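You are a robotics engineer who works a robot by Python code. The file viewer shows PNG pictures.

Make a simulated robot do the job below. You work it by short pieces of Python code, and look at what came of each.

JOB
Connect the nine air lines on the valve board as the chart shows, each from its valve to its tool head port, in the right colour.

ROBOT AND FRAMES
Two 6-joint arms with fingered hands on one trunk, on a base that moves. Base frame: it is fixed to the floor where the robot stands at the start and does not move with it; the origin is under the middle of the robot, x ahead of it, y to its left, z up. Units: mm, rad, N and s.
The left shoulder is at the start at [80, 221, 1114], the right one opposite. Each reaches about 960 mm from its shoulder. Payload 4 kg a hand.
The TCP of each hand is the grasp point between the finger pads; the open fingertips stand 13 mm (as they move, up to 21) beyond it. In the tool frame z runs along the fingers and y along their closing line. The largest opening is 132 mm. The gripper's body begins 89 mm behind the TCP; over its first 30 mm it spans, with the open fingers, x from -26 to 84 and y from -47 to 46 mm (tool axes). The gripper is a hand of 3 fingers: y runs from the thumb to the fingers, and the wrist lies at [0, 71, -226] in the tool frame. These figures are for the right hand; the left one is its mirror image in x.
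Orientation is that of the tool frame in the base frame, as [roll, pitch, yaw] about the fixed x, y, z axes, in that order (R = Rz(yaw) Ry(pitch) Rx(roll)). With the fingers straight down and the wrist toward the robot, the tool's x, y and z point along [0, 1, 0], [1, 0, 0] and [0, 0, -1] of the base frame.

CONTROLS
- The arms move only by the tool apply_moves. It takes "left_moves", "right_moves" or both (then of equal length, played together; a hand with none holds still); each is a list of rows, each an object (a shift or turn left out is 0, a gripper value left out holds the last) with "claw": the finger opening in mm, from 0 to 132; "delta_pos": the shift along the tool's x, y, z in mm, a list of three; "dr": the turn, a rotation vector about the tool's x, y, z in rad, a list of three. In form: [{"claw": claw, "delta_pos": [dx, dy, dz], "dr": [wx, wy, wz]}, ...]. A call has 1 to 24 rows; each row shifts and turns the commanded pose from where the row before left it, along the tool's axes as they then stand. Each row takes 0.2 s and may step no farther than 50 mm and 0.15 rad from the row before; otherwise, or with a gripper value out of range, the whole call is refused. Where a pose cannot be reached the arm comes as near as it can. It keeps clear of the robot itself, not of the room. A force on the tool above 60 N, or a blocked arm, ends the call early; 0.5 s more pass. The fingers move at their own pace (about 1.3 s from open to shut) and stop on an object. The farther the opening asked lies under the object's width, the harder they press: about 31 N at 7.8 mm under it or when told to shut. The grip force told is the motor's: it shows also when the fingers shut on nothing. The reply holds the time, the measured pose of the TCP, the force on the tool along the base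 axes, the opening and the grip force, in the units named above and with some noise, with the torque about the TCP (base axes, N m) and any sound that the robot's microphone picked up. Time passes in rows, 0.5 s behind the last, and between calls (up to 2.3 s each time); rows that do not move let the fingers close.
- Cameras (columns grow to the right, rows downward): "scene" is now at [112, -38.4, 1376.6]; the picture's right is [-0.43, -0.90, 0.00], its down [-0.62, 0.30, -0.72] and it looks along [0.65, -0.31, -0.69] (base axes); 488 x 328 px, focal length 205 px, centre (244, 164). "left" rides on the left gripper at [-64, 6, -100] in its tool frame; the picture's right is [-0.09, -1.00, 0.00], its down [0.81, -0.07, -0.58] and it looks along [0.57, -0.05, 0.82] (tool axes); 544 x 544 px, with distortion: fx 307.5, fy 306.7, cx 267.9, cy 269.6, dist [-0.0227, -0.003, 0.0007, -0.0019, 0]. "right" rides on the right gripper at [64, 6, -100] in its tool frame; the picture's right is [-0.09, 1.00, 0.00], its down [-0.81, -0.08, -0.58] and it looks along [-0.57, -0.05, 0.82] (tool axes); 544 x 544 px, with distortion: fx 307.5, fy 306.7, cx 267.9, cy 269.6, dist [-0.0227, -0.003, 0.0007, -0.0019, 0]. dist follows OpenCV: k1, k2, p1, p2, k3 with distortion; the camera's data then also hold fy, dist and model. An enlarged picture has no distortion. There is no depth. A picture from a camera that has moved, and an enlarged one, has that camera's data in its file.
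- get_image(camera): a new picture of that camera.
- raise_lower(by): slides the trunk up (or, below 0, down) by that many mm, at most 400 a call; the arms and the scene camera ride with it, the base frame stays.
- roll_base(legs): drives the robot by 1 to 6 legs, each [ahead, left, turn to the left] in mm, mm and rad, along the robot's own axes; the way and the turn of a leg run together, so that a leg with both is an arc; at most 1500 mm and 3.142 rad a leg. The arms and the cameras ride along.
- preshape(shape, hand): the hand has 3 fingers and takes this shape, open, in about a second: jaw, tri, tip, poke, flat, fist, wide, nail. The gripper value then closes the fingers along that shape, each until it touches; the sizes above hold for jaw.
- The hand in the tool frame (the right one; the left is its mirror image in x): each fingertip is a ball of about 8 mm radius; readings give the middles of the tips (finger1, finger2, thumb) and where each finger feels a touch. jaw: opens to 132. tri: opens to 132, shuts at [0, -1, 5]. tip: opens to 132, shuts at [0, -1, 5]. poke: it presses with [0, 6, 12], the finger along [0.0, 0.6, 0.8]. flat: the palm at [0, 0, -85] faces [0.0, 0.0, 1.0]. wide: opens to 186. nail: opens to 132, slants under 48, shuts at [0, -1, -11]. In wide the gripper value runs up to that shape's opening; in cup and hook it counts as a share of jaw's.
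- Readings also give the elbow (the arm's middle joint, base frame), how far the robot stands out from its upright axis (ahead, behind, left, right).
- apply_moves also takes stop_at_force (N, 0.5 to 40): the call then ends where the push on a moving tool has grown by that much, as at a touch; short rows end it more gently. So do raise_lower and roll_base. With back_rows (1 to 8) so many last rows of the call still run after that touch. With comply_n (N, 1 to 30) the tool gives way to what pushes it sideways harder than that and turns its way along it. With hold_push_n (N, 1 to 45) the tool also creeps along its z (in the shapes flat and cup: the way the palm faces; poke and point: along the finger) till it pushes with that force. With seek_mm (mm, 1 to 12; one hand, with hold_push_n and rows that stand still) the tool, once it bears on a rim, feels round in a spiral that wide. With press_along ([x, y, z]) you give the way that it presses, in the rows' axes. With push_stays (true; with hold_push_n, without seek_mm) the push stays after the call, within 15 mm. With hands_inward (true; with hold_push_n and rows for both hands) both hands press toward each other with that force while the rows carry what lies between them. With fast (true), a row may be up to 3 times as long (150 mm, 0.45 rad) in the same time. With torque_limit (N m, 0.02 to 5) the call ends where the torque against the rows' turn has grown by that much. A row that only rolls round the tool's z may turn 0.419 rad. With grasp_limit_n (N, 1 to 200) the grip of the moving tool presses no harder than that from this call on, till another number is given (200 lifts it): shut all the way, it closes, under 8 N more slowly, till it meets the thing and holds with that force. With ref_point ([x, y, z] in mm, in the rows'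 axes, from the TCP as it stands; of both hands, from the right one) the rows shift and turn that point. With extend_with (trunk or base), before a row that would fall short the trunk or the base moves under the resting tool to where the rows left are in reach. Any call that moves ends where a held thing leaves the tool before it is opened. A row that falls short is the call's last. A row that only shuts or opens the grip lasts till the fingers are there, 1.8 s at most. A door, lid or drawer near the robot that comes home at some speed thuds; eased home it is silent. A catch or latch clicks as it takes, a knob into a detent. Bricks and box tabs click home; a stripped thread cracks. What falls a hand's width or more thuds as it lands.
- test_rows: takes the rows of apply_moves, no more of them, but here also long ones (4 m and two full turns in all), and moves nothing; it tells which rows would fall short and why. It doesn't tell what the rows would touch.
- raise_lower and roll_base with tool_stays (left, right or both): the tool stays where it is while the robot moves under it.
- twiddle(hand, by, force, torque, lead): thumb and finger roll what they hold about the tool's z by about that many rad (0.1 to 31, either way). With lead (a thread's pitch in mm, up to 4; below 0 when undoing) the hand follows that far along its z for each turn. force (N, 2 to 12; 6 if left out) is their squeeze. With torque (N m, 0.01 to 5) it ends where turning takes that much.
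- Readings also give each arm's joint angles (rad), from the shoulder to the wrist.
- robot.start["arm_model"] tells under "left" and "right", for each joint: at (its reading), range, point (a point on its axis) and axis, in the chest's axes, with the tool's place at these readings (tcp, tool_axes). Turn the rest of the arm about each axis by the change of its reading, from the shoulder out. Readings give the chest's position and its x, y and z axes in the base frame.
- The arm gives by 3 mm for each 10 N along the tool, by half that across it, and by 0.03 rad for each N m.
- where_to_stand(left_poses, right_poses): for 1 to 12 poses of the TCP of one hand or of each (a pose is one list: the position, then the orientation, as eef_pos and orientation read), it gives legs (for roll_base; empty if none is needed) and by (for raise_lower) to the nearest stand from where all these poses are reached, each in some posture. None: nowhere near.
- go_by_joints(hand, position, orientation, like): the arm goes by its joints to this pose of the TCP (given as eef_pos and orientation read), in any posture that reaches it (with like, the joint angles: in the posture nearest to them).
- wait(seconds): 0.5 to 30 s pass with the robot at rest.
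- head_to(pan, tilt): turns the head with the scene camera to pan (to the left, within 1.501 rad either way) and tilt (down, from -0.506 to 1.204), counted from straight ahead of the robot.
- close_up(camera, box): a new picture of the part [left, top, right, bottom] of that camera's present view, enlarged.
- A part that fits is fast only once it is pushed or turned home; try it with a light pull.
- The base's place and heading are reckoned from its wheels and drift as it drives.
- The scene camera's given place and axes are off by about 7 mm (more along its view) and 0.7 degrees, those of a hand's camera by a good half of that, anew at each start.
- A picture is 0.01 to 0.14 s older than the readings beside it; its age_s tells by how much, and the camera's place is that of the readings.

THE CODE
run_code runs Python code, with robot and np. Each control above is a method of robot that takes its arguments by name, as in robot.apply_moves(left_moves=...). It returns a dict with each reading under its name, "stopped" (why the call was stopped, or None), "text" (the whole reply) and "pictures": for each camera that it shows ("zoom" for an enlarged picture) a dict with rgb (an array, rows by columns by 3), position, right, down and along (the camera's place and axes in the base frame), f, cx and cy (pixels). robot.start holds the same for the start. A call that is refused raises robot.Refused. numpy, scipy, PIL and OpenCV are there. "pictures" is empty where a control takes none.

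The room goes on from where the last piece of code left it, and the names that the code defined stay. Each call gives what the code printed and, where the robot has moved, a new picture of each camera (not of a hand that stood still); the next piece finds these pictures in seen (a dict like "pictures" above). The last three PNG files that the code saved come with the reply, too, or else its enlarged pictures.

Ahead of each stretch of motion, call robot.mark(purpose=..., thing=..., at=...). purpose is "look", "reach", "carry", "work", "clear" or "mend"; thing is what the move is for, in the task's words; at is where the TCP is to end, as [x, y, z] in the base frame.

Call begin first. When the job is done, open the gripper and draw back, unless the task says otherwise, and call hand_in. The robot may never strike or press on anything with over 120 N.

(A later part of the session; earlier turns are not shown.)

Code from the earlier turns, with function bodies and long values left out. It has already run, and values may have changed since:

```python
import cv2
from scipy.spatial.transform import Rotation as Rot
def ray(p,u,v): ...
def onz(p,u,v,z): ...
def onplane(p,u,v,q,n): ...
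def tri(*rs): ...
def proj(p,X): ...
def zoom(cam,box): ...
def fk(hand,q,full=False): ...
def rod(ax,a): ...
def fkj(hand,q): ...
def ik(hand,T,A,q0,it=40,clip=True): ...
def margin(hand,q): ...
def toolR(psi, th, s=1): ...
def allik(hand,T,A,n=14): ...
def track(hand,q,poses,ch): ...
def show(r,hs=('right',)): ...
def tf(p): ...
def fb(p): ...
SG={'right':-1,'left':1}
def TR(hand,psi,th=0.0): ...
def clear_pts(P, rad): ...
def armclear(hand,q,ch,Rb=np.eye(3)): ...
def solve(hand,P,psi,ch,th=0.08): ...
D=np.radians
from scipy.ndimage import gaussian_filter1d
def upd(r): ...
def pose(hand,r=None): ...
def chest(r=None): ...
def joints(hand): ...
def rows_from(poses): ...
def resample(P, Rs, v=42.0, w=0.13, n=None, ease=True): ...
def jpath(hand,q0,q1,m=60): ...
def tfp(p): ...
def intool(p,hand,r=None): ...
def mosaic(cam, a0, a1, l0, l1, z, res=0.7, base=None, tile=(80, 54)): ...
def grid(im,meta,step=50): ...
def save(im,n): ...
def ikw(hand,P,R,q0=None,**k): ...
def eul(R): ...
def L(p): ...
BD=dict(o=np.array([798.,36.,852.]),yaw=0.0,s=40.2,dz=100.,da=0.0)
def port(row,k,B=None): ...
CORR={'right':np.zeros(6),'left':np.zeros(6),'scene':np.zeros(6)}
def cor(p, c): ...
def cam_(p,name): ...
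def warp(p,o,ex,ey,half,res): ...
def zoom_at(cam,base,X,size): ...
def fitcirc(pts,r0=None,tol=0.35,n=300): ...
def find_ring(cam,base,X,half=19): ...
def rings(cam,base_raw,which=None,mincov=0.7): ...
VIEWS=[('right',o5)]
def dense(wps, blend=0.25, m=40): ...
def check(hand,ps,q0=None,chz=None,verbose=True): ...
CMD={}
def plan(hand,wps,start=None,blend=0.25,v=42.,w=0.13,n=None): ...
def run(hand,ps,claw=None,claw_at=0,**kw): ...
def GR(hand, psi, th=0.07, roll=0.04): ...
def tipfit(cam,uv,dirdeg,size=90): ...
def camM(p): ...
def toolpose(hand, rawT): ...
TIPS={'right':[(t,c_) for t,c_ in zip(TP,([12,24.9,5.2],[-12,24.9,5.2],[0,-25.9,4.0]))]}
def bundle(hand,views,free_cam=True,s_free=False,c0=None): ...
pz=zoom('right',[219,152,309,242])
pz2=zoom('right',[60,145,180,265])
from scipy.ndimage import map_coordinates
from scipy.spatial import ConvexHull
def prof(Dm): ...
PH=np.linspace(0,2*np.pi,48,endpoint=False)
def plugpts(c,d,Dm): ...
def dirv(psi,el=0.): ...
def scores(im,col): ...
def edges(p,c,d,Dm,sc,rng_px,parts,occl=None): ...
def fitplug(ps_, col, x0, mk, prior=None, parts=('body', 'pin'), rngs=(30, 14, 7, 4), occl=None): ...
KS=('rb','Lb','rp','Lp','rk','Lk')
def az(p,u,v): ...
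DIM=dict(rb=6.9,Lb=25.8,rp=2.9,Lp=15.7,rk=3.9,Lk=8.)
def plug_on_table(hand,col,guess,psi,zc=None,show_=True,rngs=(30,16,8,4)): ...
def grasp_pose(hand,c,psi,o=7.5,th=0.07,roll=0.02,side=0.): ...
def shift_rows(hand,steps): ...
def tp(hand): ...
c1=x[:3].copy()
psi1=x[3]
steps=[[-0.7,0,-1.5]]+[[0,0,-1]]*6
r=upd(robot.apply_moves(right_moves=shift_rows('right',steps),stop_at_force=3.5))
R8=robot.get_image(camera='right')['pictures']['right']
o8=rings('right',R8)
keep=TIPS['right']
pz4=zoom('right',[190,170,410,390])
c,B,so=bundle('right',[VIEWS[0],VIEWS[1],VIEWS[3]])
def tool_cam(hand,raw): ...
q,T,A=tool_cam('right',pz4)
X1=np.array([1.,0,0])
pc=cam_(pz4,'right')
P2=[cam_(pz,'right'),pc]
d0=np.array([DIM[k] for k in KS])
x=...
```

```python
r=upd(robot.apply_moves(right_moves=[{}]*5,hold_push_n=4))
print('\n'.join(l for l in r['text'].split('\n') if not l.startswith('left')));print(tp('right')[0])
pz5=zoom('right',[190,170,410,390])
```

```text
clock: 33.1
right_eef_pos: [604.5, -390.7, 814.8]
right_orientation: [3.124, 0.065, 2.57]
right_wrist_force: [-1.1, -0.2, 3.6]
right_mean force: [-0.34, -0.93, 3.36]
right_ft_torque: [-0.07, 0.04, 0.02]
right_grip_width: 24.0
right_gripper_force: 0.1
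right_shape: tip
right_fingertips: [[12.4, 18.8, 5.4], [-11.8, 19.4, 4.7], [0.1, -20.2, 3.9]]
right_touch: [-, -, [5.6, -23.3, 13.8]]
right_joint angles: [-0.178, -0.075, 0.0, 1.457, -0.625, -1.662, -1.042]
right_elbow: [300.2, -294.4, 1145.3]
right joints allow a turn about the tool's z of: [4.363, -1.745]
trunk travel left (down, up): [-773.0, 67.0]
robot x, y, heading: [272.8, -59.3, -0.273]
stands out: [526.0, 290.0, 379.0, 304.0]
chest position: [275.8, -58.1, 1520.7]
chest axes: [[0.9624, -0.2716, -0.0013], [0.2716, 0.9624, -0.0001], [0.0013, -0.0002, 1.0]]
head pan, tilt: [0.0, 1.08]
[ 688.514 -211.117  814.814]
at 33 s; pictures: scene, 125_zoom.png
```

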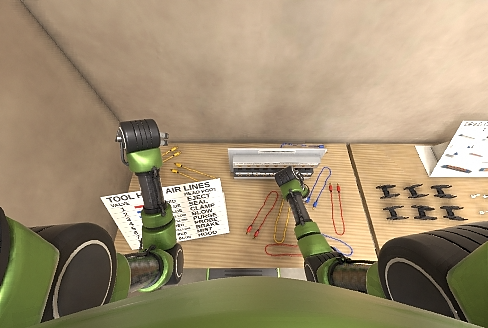

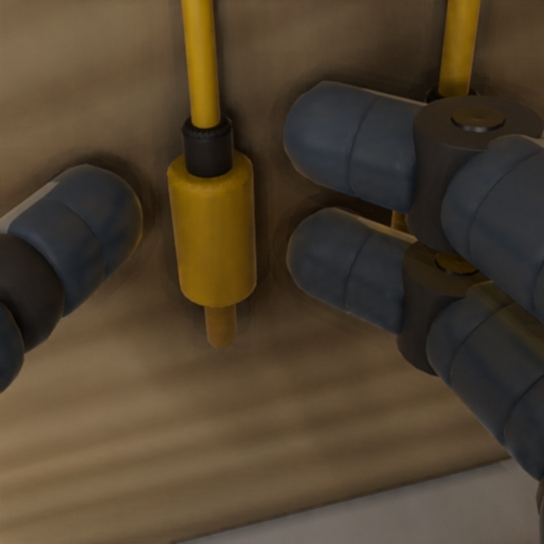

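```python
def brief(r,hand='right'):
    print('\n'.join(l for l in r['text'].split('\n') if not l.startswith('left' if hand=='right' else 'right') and not l.startswith(('trunk','robot x','stands','chest','head',hand+'_elbow',hand+'_shape',hand+' joints',hand+'_orient',hand+'_eef'))))
r=upd(robot.apply_moves(right_moves=[{'claw':0}],grasp_limit_n=15))
brief(r);print(tp('right')[0])
pz6=zoom('right',[215,190,345,320])
```

```text
clock: 34.2
right_wrist_force: [0.3, 0.9, 3.8]
right_mean force: [-0.72, -0.93, 4.02]
right_ft_torque: [0.05, 0.04, 0.0]
right_grip_width: 7.9
right_gripper_force: 13.1
right_fingertips: [[12.0, 9.8, 6.3], [-12.2, 12.1, 4.6], [-0.7, -14.6, 3.3]]
right_touch: [[15.3, 7.0, 13.4], [-11.1, 5.2, 6.7], [1.7, -11.1, 10.7]]
right_joint angles: [-0.178, -0.075, 0.0, 1.459, -0.623, -1.662, -1.044]
[ 687.72  -210.223  813.382]
at 34 s; pictures: scene, right, 129_zoom.png
```

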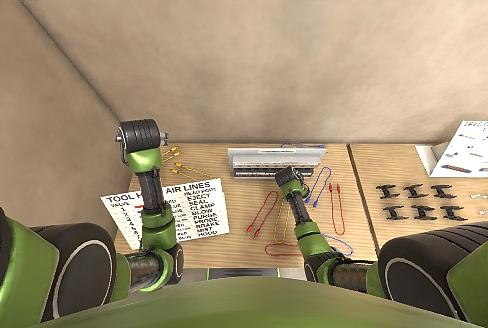

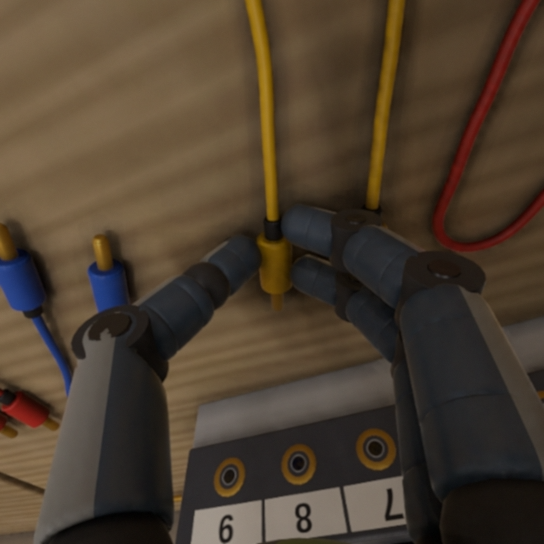

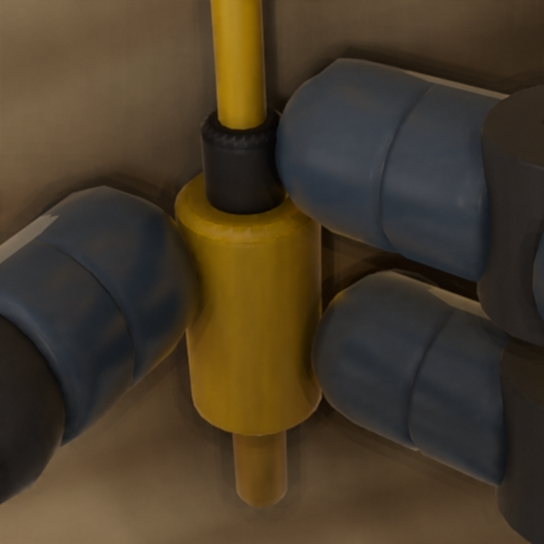

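```python
q_,T,A=tool_cam('right',pz6)
def fit_in_hand(hand,col,x0,zr=None,pri=(8.5,1.5,0.07,0.06),name='inhand.png',rngs=(24,12,7,4)):
    # x: centre (tool), yaw about tool z, elevation toward -z; pin side is -x for the right hand
    sg=SG[hand]
    if zr is None: zr=zoom(hand,[215,190,345,320] if hand=='right' else [205,190,335,320])
    q,T,A=tool_cam(hand,zr)
    mk=lambda x:(x[:3],np.array([sg*np.cos(x[3])*np.cos(x[4]),np.sin(x[3])*np.cos(x[4]),np.sin(x[4])]),DIM)
    f=cv2.GaussianBlur(zr['rgb'],(0,0),1.5).astype(float);s=(f[...,2]-f[...,0])/(f.sum(2)+12)
    occ=((s>-0.03)&(s<0.19)&(f[...,1]>0.62*f[...,2])).astype(np.uint8)
    occ=cv2.dilate(cv2.morphologyEx(occ,cv2.MORPH_OPEN,np.ones((15,15))),np.ones((13,13)))>0
    x,inf=fitplug([q],col,x0,mk,prior=lambda x:np.array([(x[2]-pri[0])/pri[1],(x[4]-pri[2])/pri[3]])*3,rngs=rngs,occl=[occ])
    save(inf['ims'][0],name);c,d,_=mk(x)
    print('in hand',x[:3],'yaw',round(np.degrees(x[3]),1),'el',round(np.degrees(x[4]),1),'tip',c+d*(DIM['Lb']/2+DIM['Lp']),inf['n'],inf['med'])
    return x,c,d
DIM=dict(rb=6.8,Lb=25.7,rp=2.75,Lp=15.5,rk=3.9,Lk=7.6)
xh,ch_,dh=fit_in_hand('right','yellow',[-7.3,-1,10,0,0.07],zr=pz6,pri=(10,5,0.07,0.2),name='inhand0.png')
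robot.mark(purpose='carry',thing='yellow air line to valve 7',at=L(port(0,7)-[20,0,-9]))
T,A=tp('right');CMD['right']=(T,A)
ps=plan('right',[(T+[0,0,18],A),(T+[20,4,42],A)],v=12);
r=run('right',ps);brief(r)
xh,ch_,dh=fit_in_hand('right','yellow',xh,pri=(10,5,0.07,0.2))
```

```text
in hand [-8.751 -0.885 12.817] yaw -1.4 el 3.5 tip [-37.039  -1.59   14.555] 107 0.95
clock: 36.0
right_wrist_force: [0.7, 0.3, 0.2]
right_ft_torque: [-0.01, -0.01, 0.01]
right_grip_width: 7.9
right_gripper_force: 15.1
right_fingertips: [[11.8, 10.1, 5.4], [-12.2, 11.0, 4.9], [-0.2, -11.5, 2.7]]
right_touch: [[11.2, 4.6, 5.9], [-10.4, 5.6, 7.0], [-0.2, -6.4, 5.6]]
right_joint angles: [-0.176, -0.047, 0.0, 1.552, -0.632, -1.758, -1.115]
in hand [-8.843 -0.076 12.886] yaw -1.9 el 3.4 tip [-37.127  -1.031  14.572] 79 0.99
at 36 s; pictures: scene, right, inhand0.png, inhand.png
```

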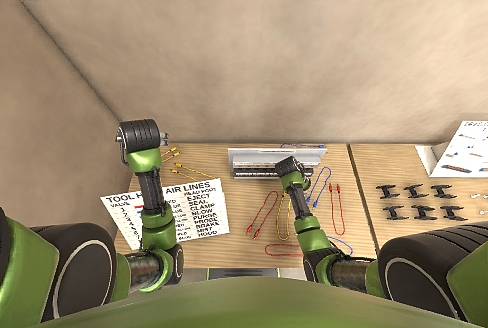

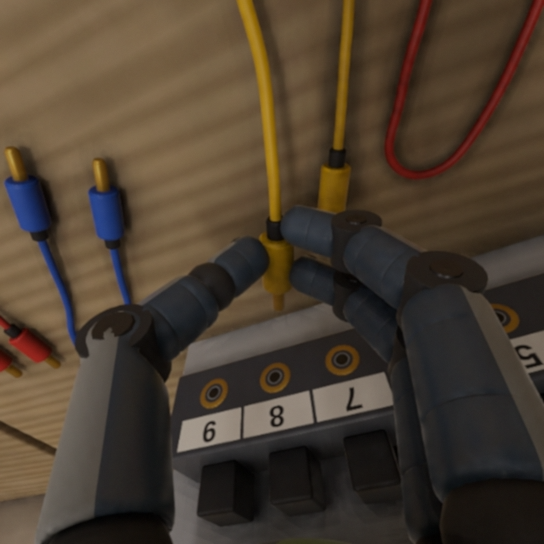

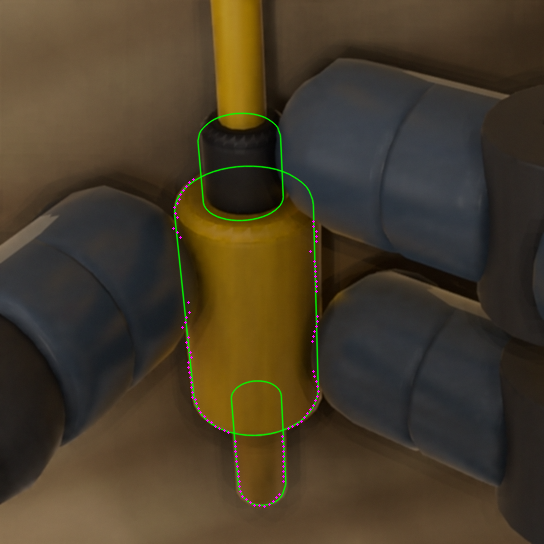

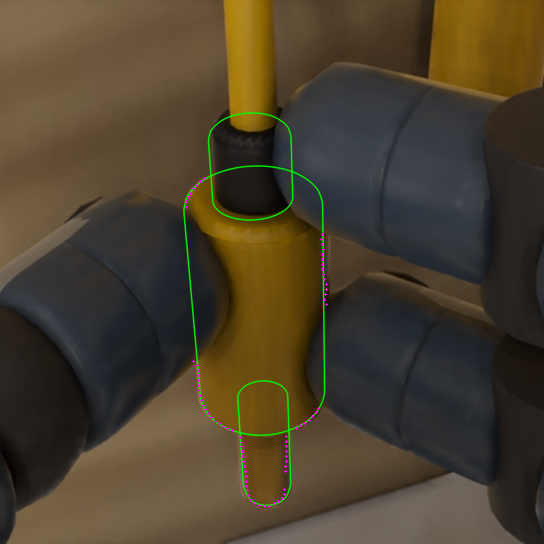

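```python
q_,T0,A0=tool_cam('right',pz6);cz=(A0.T@(np.array([697.0,-212.2,803.56])-T0));print(cz)
xh,ch_,dh=fit_in_hand('right','yellow',xh,pri=(cz[2],0.15,0.066,0.01))
LT=DIM['Lb']/2+DIM['Lp']
def nport(): return np.array([np.cos(BD['yaw']),np.sin(BD['yaw']),0])
def insert_pose(hand,c,d,X,gap,roll=0.0,pitch=0.0):
    n=nport();R0=TR(hand,BD['yaw'],0.07)
    v=R0@d;ax=np.cross(v,n);R=Rot.from_rotvec(ax/max(1e-9,np.linalg.norm(ax))*np.arcsin(np.linalg.norm(ax))).as_matrix()@R0
    R=rod(n,roll)@rod(np.array([0,-1.,0]),pitch)@R
    return X-n*gap-R@(c+d*LT),R
pi_,Ri=insert_pose('right',ch_,dh,port(0,7),6.0);print(pi_,Ri)
ps=plan('right',[(pi_+[-14,0,2],Ri),(pi_,Ri)],v=18);check('right',ps)
r=run('right',ps);brief(r)
def look(hand,row,k,c,d,name='look.png'):
    raw=robot.get_image(camera=hand)['pictures'][hand];base=cam_(raw,hand);T,A=toolpose(hand,tfp(raw))
    o=find_ring(hand,base,port(row,k));tip=T+A@(c+d*LT)
    zr=zoom_at(hand,base,(tip+port(row,k))/2,110);p=cam_(zr,hand);im=zr['rgb'].copy()
    X=plugpts(T+A@c,A@d,DIM)
    for kk in('body','pin'):
        q=proj(p,X[kk]);cv2.polylines(im,[np.round(q[ConvexHull(q).vertices]*8).astype(np.int32)],True,(0,255,0),1,cv2.LINE_AA,3)
    Xc=port(row,k)
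    if o: 
        print('ring',o['X']-Xc,round(o['r'],2),round(o['cov'],2))
        if o['cov']>0.45:Xc=o['X']
    n=nport();e1=np.cross([0,0,1.],n)
    for rr in(3.7,9.4):
        q=proj(p,Xc+rr*(np.cos(PH)[:,None]*e1+np.sin(PH)[:,None]*np.array([0,0,1.])));cv2.polylines(im,[np.round(q*8).astype(np.int32)],True,(255,0,255),1,cv2.LINE_AA,3)
    save(np.concatenate([zr['rgb'],im],1),name);print('port - tip',Xc-tip,'TCP',T)
    return Xc-tip
dv=look('right',0,7,ch_,dh)
```

```text
[-8.78   0.56  10.444]
in hand [-8.667 -0.053 12.621] yaw -2.1 el 3.7 tip [-36.94   -1.075  14.455] 80 0.94
[ 748.511 -198.825  859.676] [[-0.997 -0.046  0.065]
 [-0.046  0.999  0.003]
 [-0.065  0.    -0.998]]
rows 5 margin 0.26 err 0.0 {'wall': 228, 'board': 13, 'chart': 195, 'table': 164} maxstep 0.09 end [-0.19  0.    1.5  -0.7  -1.56 -1.37]
clock: 37.5
right_wrist_force: [-0.3, -0.2, -0.2]
right_ft_torque: [0.0, -0.01, 0.02]
right_grip_width: 7.9
right_gripper_force: 14.8
right_fingertips: [[11.8, 10.1, 5.4], [-12.2, 11.0, 4.9], [-0.2, -11.5, 2.7]]
right_touch: [[11.9, 4.0, 6.9], [-11.3, 6.2, 7.2], [-0.6, -5.9, 4.4]]
right_joint angles: [-0.195, 0.0, 0.0, 1.508, -0.702, -1.569, -1.365]
ring [ 0.     0.429 -1.905] 9.54 0.94
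port - tip [ 4.807 -0.031 -1.347] TCP [ 749.627 -198.128  858.886]
at 37 s; pictures: scene, right, inhand.png, look.png
```

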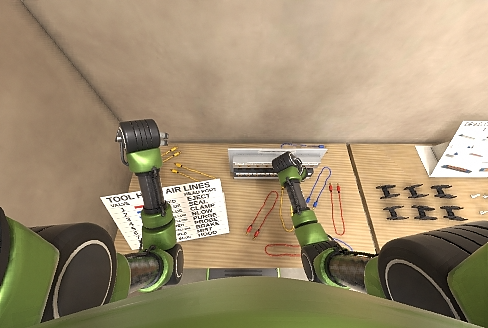

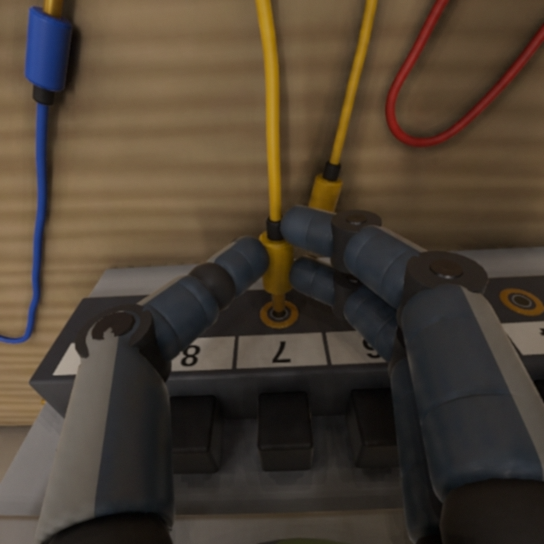

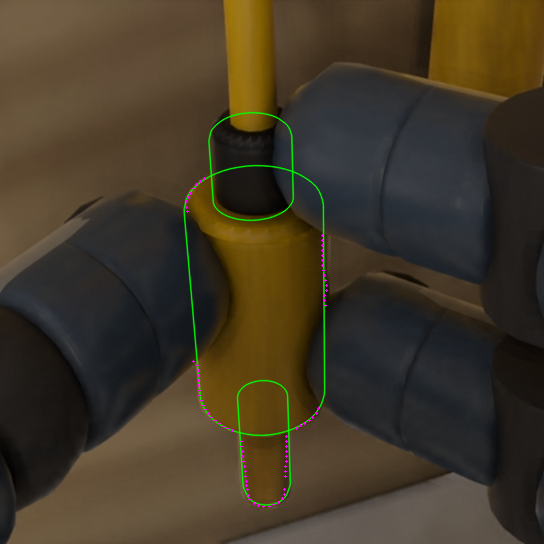

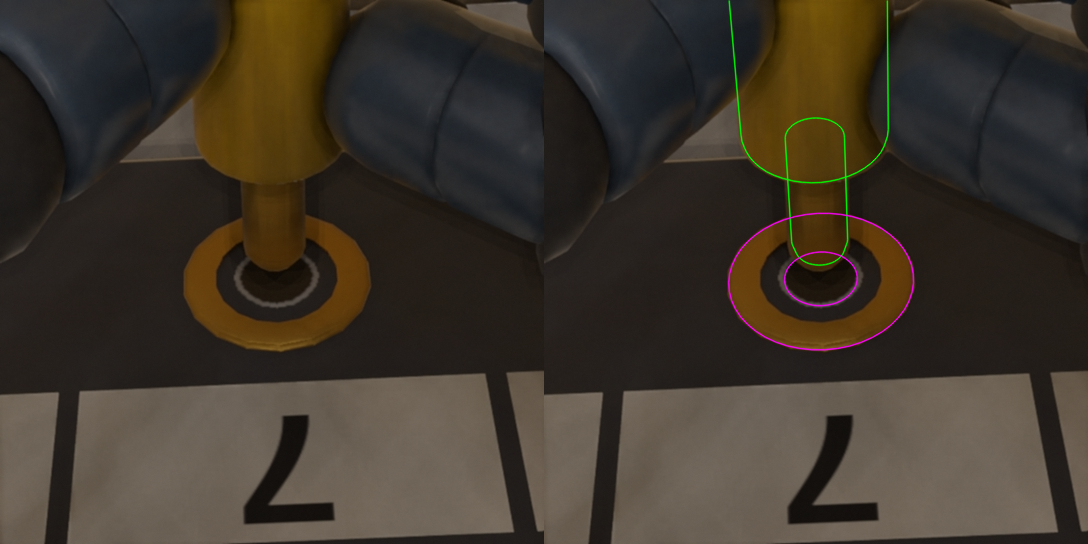

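```python
_edges0=edges
def edges(p,c,d,Dm,sc,rng_px,parts,occl=None):
    out,hull=_edges0(p,c,d,Dm,sc,rng_px,parts,occl)
    if '_f' not in sc: sc['_f']=np.sqrt(cv2.GaussianBlur(p['rgb'],(0,0),1.0).astype(float)+4)
    f=sc['_f'];o2=[]
    tt=np.arange(-4,9.1,0.5)
    for k,e,n in out:
        v=np.stack([map_coordinates(f[...,j],[e[1]+tt*n[1],e[0]+tt*n[0]],order=1,mode='nearest') for j in range(3)],1)
        g=np.linalg.norm(v[4:]-v[:-4],axis=1);j=g.argmax()
        if 0<j<len(g)-1:
            dj=0.5*(g[j-1]-g[j+1])/(g[j-1]-2*g[j]+g[j+1]-1e-9);o2.append((k,e+n*(tt[0]+0.5*(j+dj+2)),n))
    return o2,hull
P2=[cam_(pz,'right'),cam_(pz4,'right')];d0=np.array([DIM[k] for k in KS])
x,inf=fitplug(P2,'yellow',np.r_[c1,psi1,d0],lambda x:(x[:3],dirv(x[3]),dict(zip(KS,x[4:]))),prior=lambda x:(x[4:]-d0)*0.3,parts=('body','pin'),rngs=(16,10,8,8))
print(x,inf['n'],inf['med']);ims=inf['ims']
for uv,psi in(((150,262),D(148)),((424,310),D(150))):
    p=cam_(pz2,'right');c0=onz(p,*uv,x[2]);ZC=x[2]
    x2,inf=fitplug([p],'blue',np.r_[c0[:2],psi,d0],lambda x:(np.array([x[0],x[1],ZC]),dirv(x[2]),dict(zip(KS,x[3:]))),prior=lambda x:(x[3:]-d0)*0.3,rngs=(16,10,8,8));print(x2)
save(np.concatenate(ims+inf['ims'],1),'fit.png')
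```

```text
[ 696.568 -211.893  804.568   -0.308    7.077   25.456    2.988   15.326    3.9      7.6  ] 243 0.24
[ 661.781 -318.144    2.597    7.024   25.396    2.93    15.571    3.9      7.6  ]
[ 681.572 -285.418    2.596    7.024   25.34     2.977   15.574    3.9      7.6  ]
at 37 s; pictures: fit.png
```

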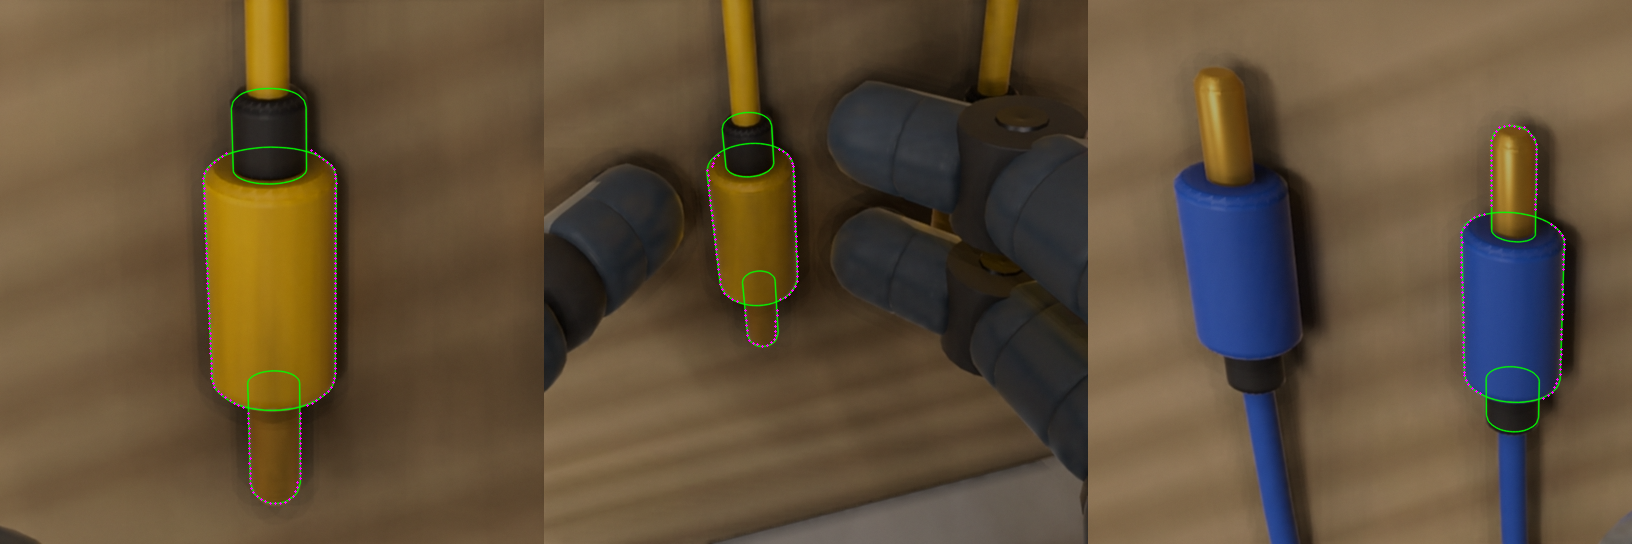

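```python
DIM=dict(rb=7.03,Lb=25.3,rp=2.97,Lp=15.35,rk=3.9,Lk=7.6);LT=DIM['Lb']/2+DIM['Lp'];ZT=798.2
x_,c_,d_=fit_in_hand('right','yellow',xh,zr=pz6,pri=(9,5,0.066,0.2),name='inhand0.png',rngs=(20,12,8,8))
xh,ch_,dh=fit_in_hand('right','yellow',xh,pri=(9,5,0.066,0.2),rngs=(20,12,8,8))
def find_hole(hand,base,X):
    # white outline of the hole, on the face plane
    zr=zoom_at(hand,base,X,90);zp=cam_(zr,hand);n=nport();ex=-np.cross([0,0,1.],n);ey=np.array([0,0,-1.])
    im,g=warp(zp,X,ex,ey,11,0.05);f=cv2.GaussianBlur(im,(0,0),2).astype(float);b=f[...,2]
    c=np.zeros(2)
    for it,rg_ in enumerate((2.0,1.0)):
        pts=[]
        for a in np.radians(np.arange(0,360,4)):
            rr=np.arange(3.95-rg_,3.95+rg_,0.025);x=(c[0]+rr*np.cos(a)-g[0])/0.05;y=(c[1]+rr*np.sin(a)-g[0])/0.05
            v=map_coordinates(b,[y,x],order=1);gr=np.gradient(gaussian_filter1d(v,3));i=gr.argmax()
            if gr[i]>0.35: pts.append(c+rr[i]*np.array([np.cos(a),np.sin(a)]))
        o=fitcirc(np.array(pts),(3.2,4.3),tol=0.15)
        if o is None:return None
        c=o[0]
    cv2.circle(im,tuple(int((v-g[0])/0.05) for v in c),int(o[1]/0.05),(255,0,255),1)
    Xc=X+c[0]*ex+c[1]*ey
    return dict(X=Xc,r=o[1],cov=o[2],im=im,uv=proj(zp,Xc)[0],raw={k:v for k,v in tfp(zr).items() if k!='rgb'})
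base=cam_(robot.get_image(camera='right')['pictures']['right'],'right')
for k in(7,5):
    o=find_ring('right',base,port(0,k));hh=find_hole('right',base,o['X']);print(k,o['X']-port(0,k),o['r'],hh['X']-port(0,k),hh['r'],hh['cov'])
    if k==7: save(hh['im'],'hole.png')
T,A=tp('right');print('tip',T+A@(ch_+dh*LT)-port(0,7))
```

```text
in hand [-7.23  -0.569 10.867] yaw -2.1 el 3.2 tip [-35.168  -1.575  12.435] 109 0.24
in hand [-7.901  0.129 11.624] yaw -2.6 el 1.9 tip [-35.858  -1.144  12.531] 76 0.79
7 [ 0.     0.431 -1.903] 9.537736378439554 [ 0.     0.413 -2.195] 3.591596097605694 0.7777777777777778
Traceback (most recent call last):
  File "code45", line 24, in <module>
    o=find_ring('right',base,port(0,k));hh=find_hole('right',base,o['X']);print(k,o['X']-port(0,k),o['r'],hh['X']-port(0,k),hh['r'],hh['cov'])
                                                                  ~^^^^^
TypeError: 'NoneType' object is not subscriptable
at 37 s; pictures: inhand0.png, inhand.png, hole.png
```

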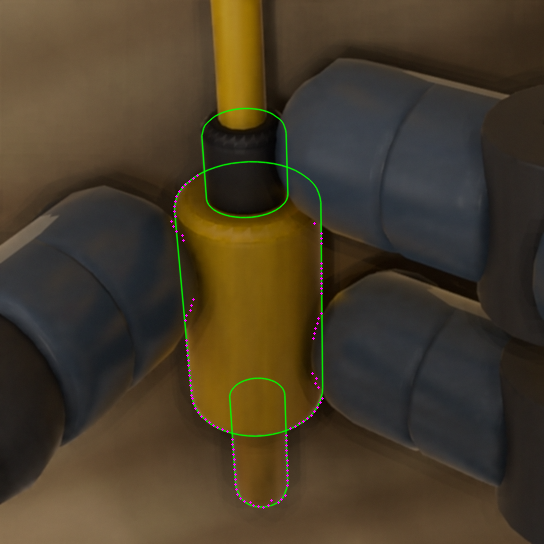

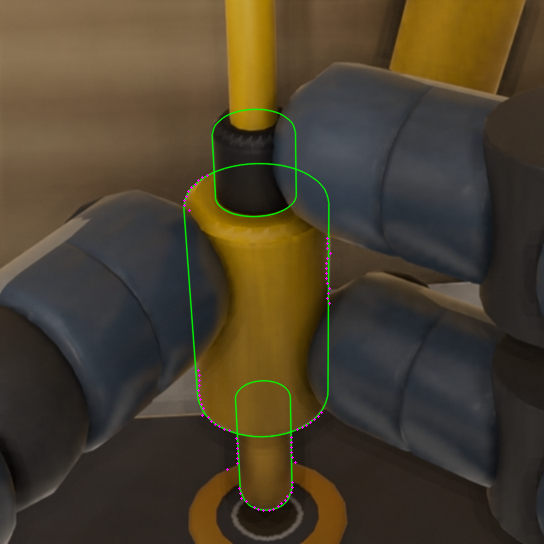

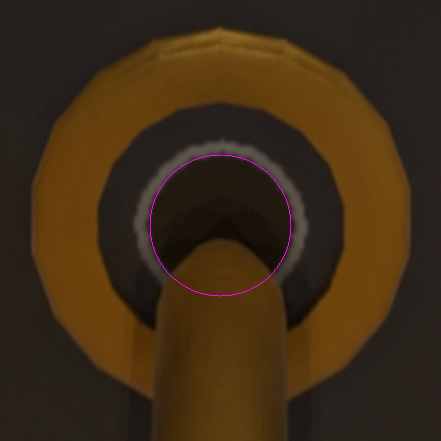

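```python
T,A=tp('right');tip=T+A@np.array([-35.4,-1.15,12.3]);Xp=port(0,7)+[0,0.41,-2.1];dv=Xp-tip;print(dv)
robot.mark(purpose='work',thing='yellow air line into valve 7',at=L(T+dv+nport()*15))
n=nport();lat=dv-n*(dv@n)
steps=[lat*0.7+n*1.0,lat*0.3+n*1.5]+[n*2.0]*9
r=upd(robot.apply_moves(right_moves=shift_rows('right',steps),stop_at_force=6));CMD.pop('right',None)
brief(r);T2,A2=tp('right');print(T2-T,'depth',(T2-T)@n-dv@n)
zi=zoom('right',[215,210,345,340])
```

```text
[ 6.491  0.095 -3.583]
clock: 40.0
right_wrist_force: [1.4, -0.7, 1.3]
right_ft_torque: [0.02, -0.01, -0.03]
right_grip_width: 7.7
right_gripper_force: 5.5
right_fingertips: [[11.8, 10.1, 5.4], [-11.7, 12.2, 6.9], [-0.7, -12.9, 3.8]]
right_touch: [[10.7, 3.9, 7.7], [-11.1, 5.6, 7.2], [-0.5, -5.8, 6.1]]
right_joint angles: [-0.19, 0.037, 0.0, 1.457, -0.702, -1.553, -1.36]
stopped in row 10 (right hand): the force on the tool changed by as much as was asked; the commanded pose now lies on the row's line, as far along as the tool got
[13.748 -1.166 -3.325] depth 7.2434747703429085
at 40 s; pictures: scene, right, 149_zoom.png
```

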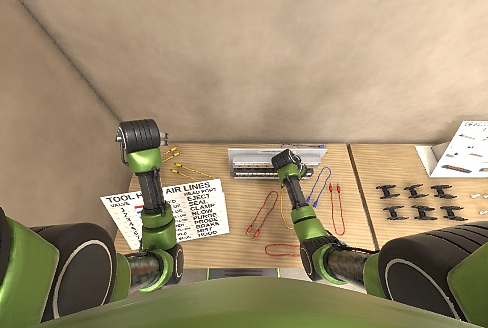

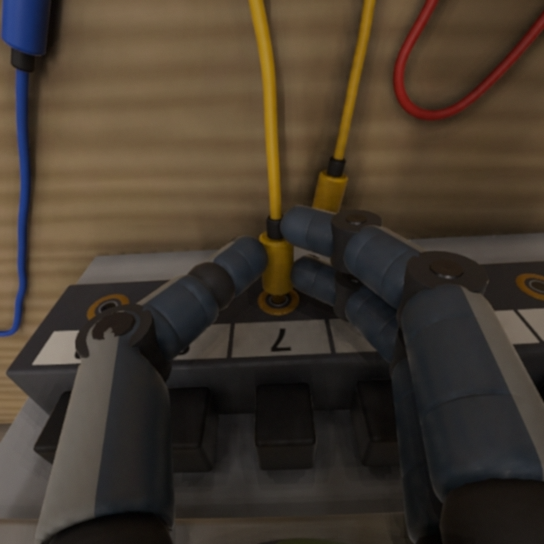

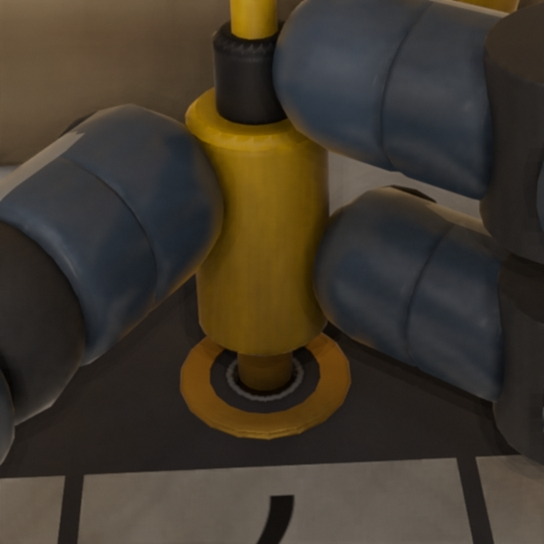

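```python
rows=shift_rows('right',[n*0.01]+[n*1.5]*8);rows[0]['claw']=0
r=upd(robot.apply_moves(right_moves=rows,stop_at_force=20))
brief(r);T2,A2=tp('right');print(T2-T,'depth',(T2-T)@n-dv@n)
zi=zoom('right',[215,210,345,340])
```

```text
clock: 42.3
right_wrist_force: [-11.4, 3.6, 3.5]
right_ft_torque: [0.05, 0.08, 0.0]
right_grip_width: 7.8
right_gripper_force: 7.9
right_fingertips: [[11.9, 11.4, 5.0], [-12.5, 10.9, 4.4], [0.2, -11.7, 3.3]]
right_touch: [[8.9, 5.4, 7.3], [-10.8, 6.0, 7.6], [-1.1, -5.6, 5.8]]
right_joint angles: [-0.187, 0.063, 0.0, 1.424, -0.7, -1.555, -1.367]
[17.746  0.501 -2.697] depth 11.25864078116472
at 42 s; pictures: scene, right, 153_zoom.png
```

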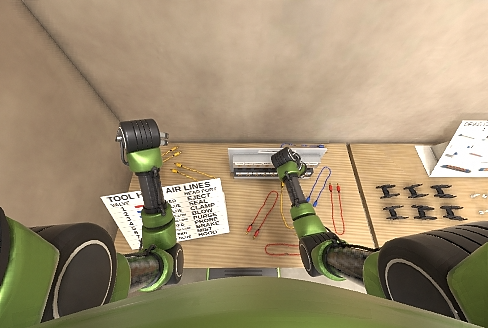

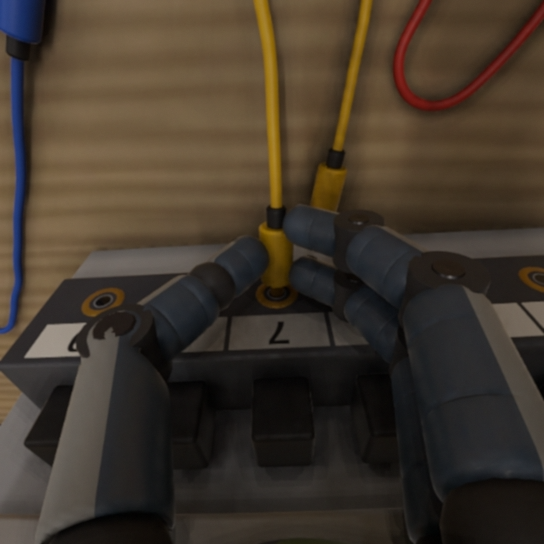

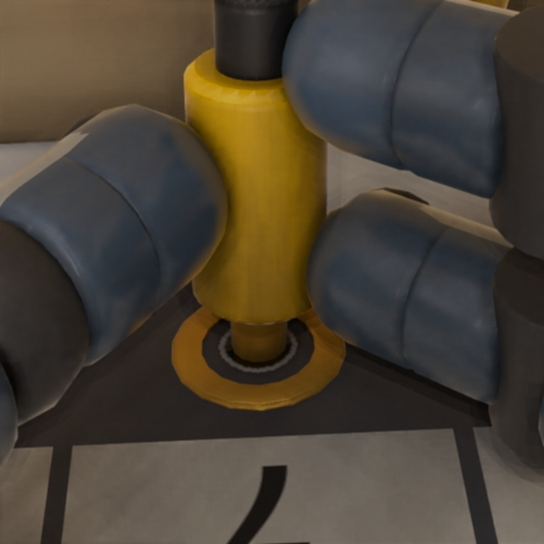

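```python
print(r['text'])
ch,Rb=chest();t_,a_,_,_=fkj('right',joints('right'));print('fk',Rb@t_+ch,'eef',pose('right')[0],'cam',tp('right')[0])
print(Rot.from_matrix(pose('right')[1]@Ri.T).as_rotvec(),Rot.from_matrix(tp('right')[1]@Ri.T).as_rotvec())
x2,c2,d2=fit_in_hand('right','yellow',xh+[4,0,0,0,0],pri=(10.8,1,0.056,0.1),rngs=(20,12,8,8))
T2,A2=tp('right');base=cam_(robot.get_image(camera='right')['pictures']['right'],'right')
o=find_ring('right',base,port(0,7));print(o['X']-port(0,7),o['r'],o['cov'],'tip',T2+A2@(c2+d2*LT)-port(0,7),A2@d2)
zoom('scene',[250,135,330,189]);
```

```text
clock: 42.3
left_eef_pos: [839.5, 103.9, 1168.2]
left_orientation: [3.138, -0.551, -0.358]
left_wrist_force: [0.1, -0.2, -0.4]
left_ft_torque: [-0.02, 0.01, 0.02]
left_grip_width: 33.3
left_gripper_force: 0.1
left_shape: jaw
left_fingertips: [[-11.9, 25.4, 4.7], [11.6, 24.9, 5.2], [-0.5, -26.2, 3.7]]
left_joint angles: [0.096, -0.016, 0.0, 2.379, -0.599, -1.679, -1.829]
left_elbow: [442.7, 124.9, 1147.8]
right_eef_pos: [683.7, -399.3, 856.0]
right_orientation: [-3.14, 0.059, 2.907]
right_wrist_force: [-11.4, 3.6, 3.5]
right_ft_torque: [0.05, 0.08, 0.0]
right_grip_width: 7.8
right_gripper_force: 7.9
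right_shape: tip
right_fingertips: [[11.9, 11.4, 5.0], [-12.5, 10.9, 4.4], [0.2, -11.7, 3.3]]
right_touch: [[8.9, 5.4, 7.3], [-10.8, 6.0, 7.6], [-1.1, -5.6, 5.8]]
right_joint angles: [-0.187, 0.063, 0.0, 1.424, -0.7, -1.555, -1.367]
right_elbow: [349.7, -300.4, 1145.9]
right joints allow a turn about the tool's z of: [1.047, -1.396]
trunk travel left (down, up): [-773.0, 67.0]
robot x, y, heading: [272.7, -59.3, -0.273]
stands out: [525.0, 290.0, 379.0, 304.0]
chest position: [274.5, -57.6, 1521.0]
chest axes: [[0.9624, -0.2716, 0.0], [0.2716, 0.9624, -0.0004], [0.0001, 0.0004, 1.0]]
head pan, tilt: [0.0, 1.08]
fk [ 768.166 -196.883  858.869] eef [ 766.835 -197.106  856.   ] cam [ 767.373 -197.626  856.19 ]
[-0.002  0.006 -0.004] [-0.003  0.005 -0.003]
in hand [-3.949  0.111 11.67 ] yaw -3.2 el -2.5 tip [-31.877  -1.464  10.444] 63 1.15
[ 0.     0.166 -0.9  ] 9.460964596454426 0.75 tip [7.531 0.376 0.017] [ 0.995 -0.013  0.103]
at 42 s; pictures: inhand.png
```

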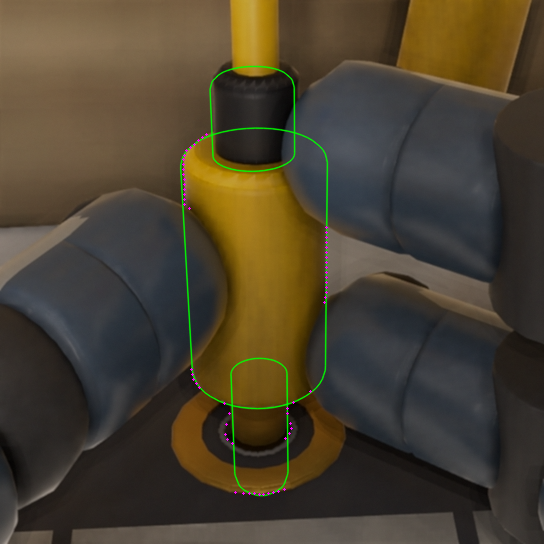

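```python
def FT(r,hand='right'):
    f=r.get(hand+'_mean force',r[hand+'_wrist_force']);return tf(f),tf(r[hand+'_ft_torque'])
rows=shift_rows('right',[[0,0,0.8],[0,0,0.8],[0,0,0],[0,0,0],[0,0,0]])
r=upd(robot.apply_moves(right_moves=rows,grasp_limit_n=25))
brief(r);T2,A2=tp('right');print(T2-T,'depth',(T2-T)@n-dv@n,FT(r))
zi=zoom('right',[215,210,345,340])
```

```text
clock: 43.5
right_wrist_force: [-9.3, 2.9, 3.5]
right_mean force: [-10.2, 3.53, 3.12]
right_ft_torque: [0.03, 0.07, -0.02]
right_grip_width: 8.4
right_gripper_force: 8.2
right_fingertips: [[11.9, 11.4, 5.0], [-12.5, 10.9, 4.4], [0.2, -11.7, 3.3]]
right_touch: [[11.0, 6.0, 6.8], [-11.1, 4.9, 7.8], [0.2, -6.4, 5.6]]
right_joint angles: [-0.187, 0.065, 0.0, 1.428, -0.7, -1.559, -1.368]
[20.182  0.219 -1.186] depth 13.691875064925094 (array([-10.777,   0.606,   3.12 ]), array([ 0.01 ,  0.076, -0.02 ]))
at 44 s; pictures: scene, 164_zoom.png
```

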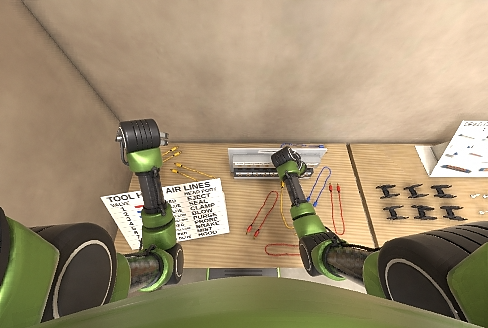

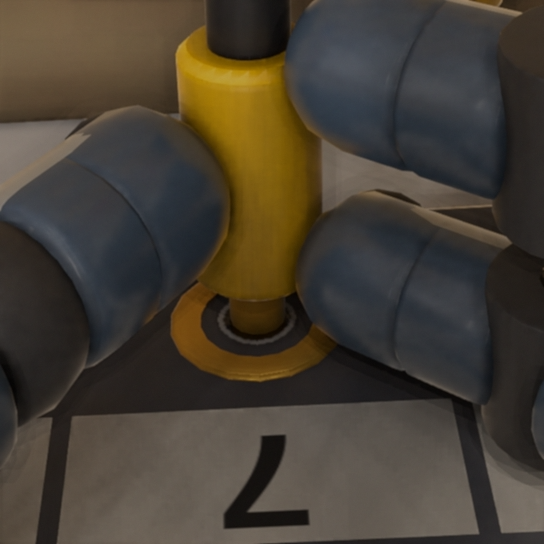

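```python
robot.mark(purpose='mend',thing='yellow air line in valve 7: grip at its middle',at=L(T2+[-5.5,0,-5]))
rows=shift_rows('right',[-n*3.5,-n*3.5,[0,0,0],-n*2.5+[0,0,-2],-n*2.5+[0,0,-2.3]]);rows[2]={'claw':21}
r=upd(robot.apply_moves(right_moves=rows))
brief(r);T3,A3=tp('right');print(T3)
zi=zoom('right',[215,190,345,320])
x2,c2,d2=fit_in_hand('right','yellow',np.array([-7.5,0,5,-0.04,0.05]),zr=zi,pri=(5,3,0.056,0.1),rngs=(30,16,8,8))
print('tip',T3+A3@(c2+d2*LT)-port(0,7),A3@d2)
```

```text
clock: 45.8
right_wrist_force: [-0.3, -0.2, -0.2]
right_ft_torque: [0.02, 0.03, 0.02]
right_grip_width: 20.8
right_gripper_force: 0.1
right_fingertips: [[11.6, 18.8, 5.5], [-11.7, 17.9, 5.7], [-0.2, -19.9, 3.3]]
right_joint angles: [-0.192, 0.037, 0.0, 1.45, -0.702, -1.55, -1.354]
[ 761.198 -198.682  853.199]
in hand [-7.5  0.   5. ] yaw -2.3 el 2.9 tip [-35.443  -1.118   6.399] 117 3.02
tip [ 4.698 -0.234  1.634] [1.    0.002 0.019]
at 46 s; pictures: scene, right, inhand.png
```

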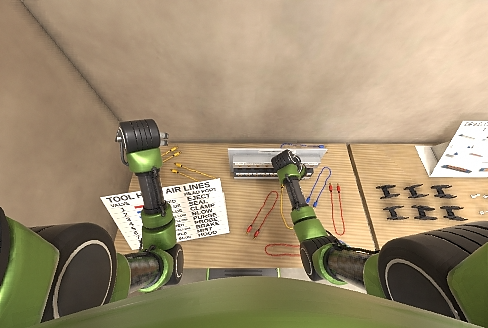

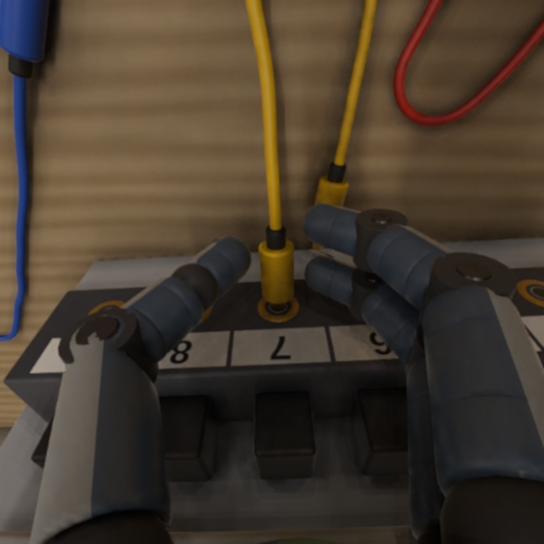

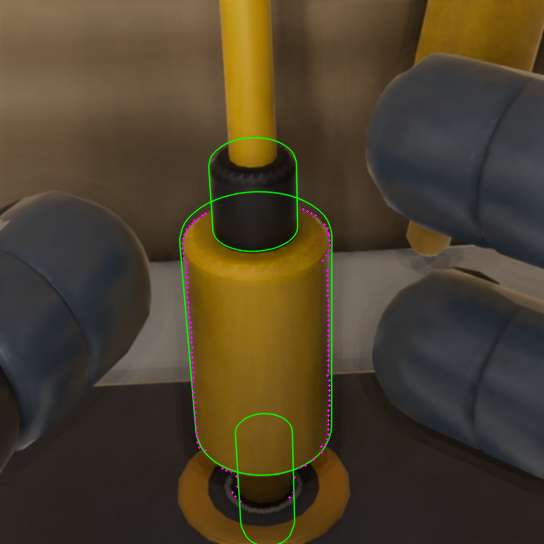

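```python
def fitplug(ps_,col,x0,mk,prior=None,parts=('body','pin'),rngs=(30,14,8,8),occl=None):
    scs=[scores(p['rgb'],col) for p in ps_];x=np.array(x0,float)
    for it,rg_ in enumerate(rngs):
        E=[edges(p,*mk(x),sc,rg_,parts,occl[i] if occl else None)[0] for i,(p,sc) in enumerate(zip(ps_,scs))]
        EE=[{k:(np.array([e[1] for e in e_ if e[0]==k]),np.array([e[2] for e in e_ if e[0]==k])) for k in parts if any(e[0]==k for e in e_)} for e_ in E]
        def res(x):
            X=plugpts(*mk(x));o=[np.zeros(1)]
            for p,ee in zip(ps_,EE):
                for k,(pt_,n) in ee.items():o.append((n@proj(p,X[k]).T).max(1)-(n*pt_).sum(1))
            return np.concatenate(o)
        fs=[6,3,1.5,1.0,1.0,1.0][min(5,it+4-len(rngs)) if len(rngs)<=4 else min(5,it)]
        for _ in range(6):
            r0=res(x);w=1/(1+(r0/fs)**2);J=np.stack([(res(x+1e-3*e)-r0)/1e-3 for e in np.eye(len(x))],1)
            Hh=J.T@(J*w[:,None]);g=J.T@(w*r0)
            if prior:
                p0=prior(x);Jp=np.stack([(prior(x+1e-3*e)-p0)/1e-3 for e in np.eye(len(x))],1);Hh+=Jp.T@Jp;g+=Jp.T@p0
            x=x-np.linalg.solve(Hh+1e-2*np.eye(len(x)),g)
    ims=[]
    for p,sc,e_ in zip(ps_,scs,E):
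        im=p['rgb'].copy();_,hull=_edges0(p,*mk(x),sc,1,())
        for k in('body','pin','black'):cv2.polylines(im,[np.round(hull[k]*8).astype(np.int32)],True,(0,255,0),1,cv2.LINE_AA,3)
        for e in e_:cv2.circle(im,tuple(int(round(v)) for v in e[1]),1,(255,0,255),-1)
        ims.append(im)
    return x,dict(n=sum(map(len,E)),med=round(float(np.median(np.abs(res(x)))),2),ims=ims)
def plug_in_port(hand,col,X,depth0=15,name='inport.png',zr=None):
    # pose of a plug whose pin passes through the hole at X; returns depth, yaw, pitch
    raw=robot.get_image(camera=hand)['pictures'][hand];base=cam_(raw,hand);n=nport()
    o=find_ring(hand,base,X)
    if o and o['cov']>0.4: X=o['X']
    p=cam_(zoom_at(hand,base,X-n*18,130),hand)
    f=cv2.GaussianBlur(p['rgb'],(0,0),1.5).astype(float);s=(f[...,2]-f[...,0])/(f.sum(2)+12)
    occ=((s>0.03)&(s<0.19)&(f[...,1]>0.62*f[...,2])).astype(np.uint8)
    occ=cv2.dilate(cv2.morphologyEx(occ,cv2.MORPH_OPEN,np.ones((15,15))),np.ones((13,13)))>0
    def mk(x):
        d=dirv(BD['yaw']+x[1],x[2]);return X+np.array([0,x[3],x[4]])+d*(x[0]-LT),d,DIM
    x,inf=fitplug([p],col,[depth0,0,0,0,0],mk,prior=lambda x:np.array([x[1]/0.1,x[2]/0.1,x[3]/0.3,x[4]/0.3])*3,parts=('body',),rngs=(40,16,8,8),occl=[occ])
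    save(np.concatenate([p['rgb'],inf['ims'][0]],1),name)
    print('ring',None if not o else (o['X'].round(1),round(o['cov'],2)),'depth',round(x[0],1),'yaw,pitch',np.degrees(x[1:3]).round(1),x[3:].round(1),inf['n'],inf['med'])
    return x,mk(x)
x,(cc,dd,_)=plug_in_port('right','yellow',port(0,7),7)
T3,A3=tp('right');print('plug centre in tool',A3.T@(cc-T3),A3.T@dd)
```

```text
ring (array([ 792.3, -198.6,  846.5]), 0.78) depth 8.1 yaw,pitch [-0.8  4.4] [0.1 0.1] 109 0.62
plug centre in tool [-10.712  -0.228   8.901] [-0.999 -0.046 -0.007]
at 46 s; pictures: inport.png
```

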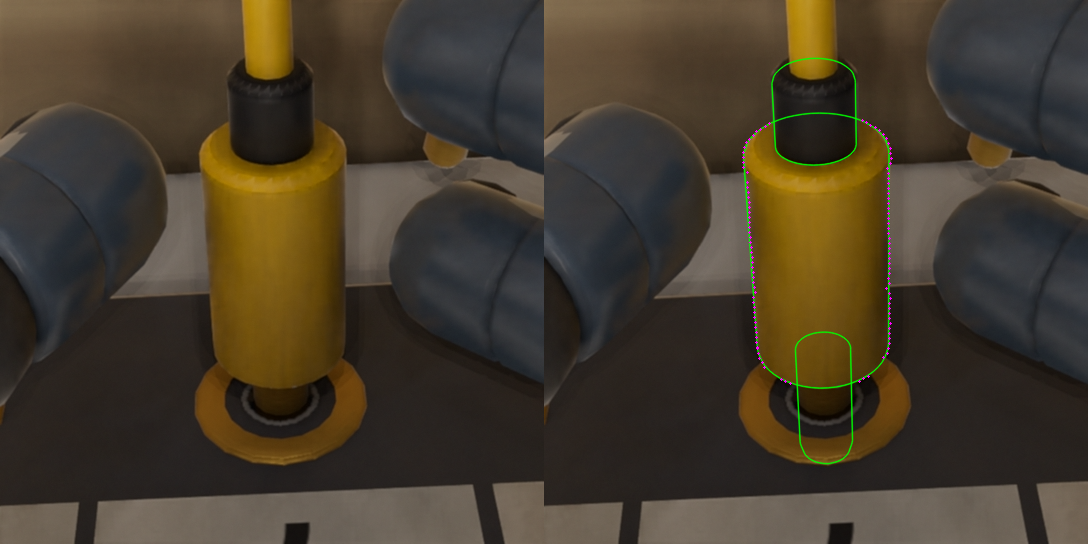

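```python
rows=shift_rows('right',[n*2+[0,0,-1.4]])+[{'claw':0}]+[{},{}]
r=upd(robot.apply_moves(right_moves=rows,grasp_limit_n=30))
brief(r);T4,A4=tp('right');print(T4,FT(r))
x,(cc,dd,_)=plug_in_port('right','yellow',port(0,7),8,name='inport0.png')
print('plug centre in tool',A4.T@(cc-T4),A4.T@dd)
```

```text
clock: 47.1
right_wrist_force: [-1.7, -1.7, 0.4]
right_mean force: [-1.06, -0.97, 0.21]
right_ft_torque: [0.0, -0.01, -0.07]
right_grip_width: 9.3
right_gripper_force: 29.8
right_fingertips: [[12.1, 11.1, 5.4], [-12.1, 12.5, 4.6], [0.4, -11.5, 3.2]]
right_touch: [[12.3, 5.5, 3.8], [-11.0, 6.7, 3.5], [0.1, -6.5, 3.5]]
right_joint angles: [-0.19, 0.044, 0.0, 1.436, -0.702, -1.545, -1.351]
[ 763.929 -198.765  852.156] (array([-0.754, -1.223,  0.21 ]), array([ 0.003, -0.01 , -0.07 ]))
ring (array([ 792.3, -198.1,  847.6]), 0.75) depth 8.4 yaw,pitch [-2.5  2.5] [0.3 0. ] 75 0.46
plug centre in tool [-8.431  1.265  6.047] [-0.997 -0.074  0.027]
at 47 s; pictures: scene, right, inport0.png
```

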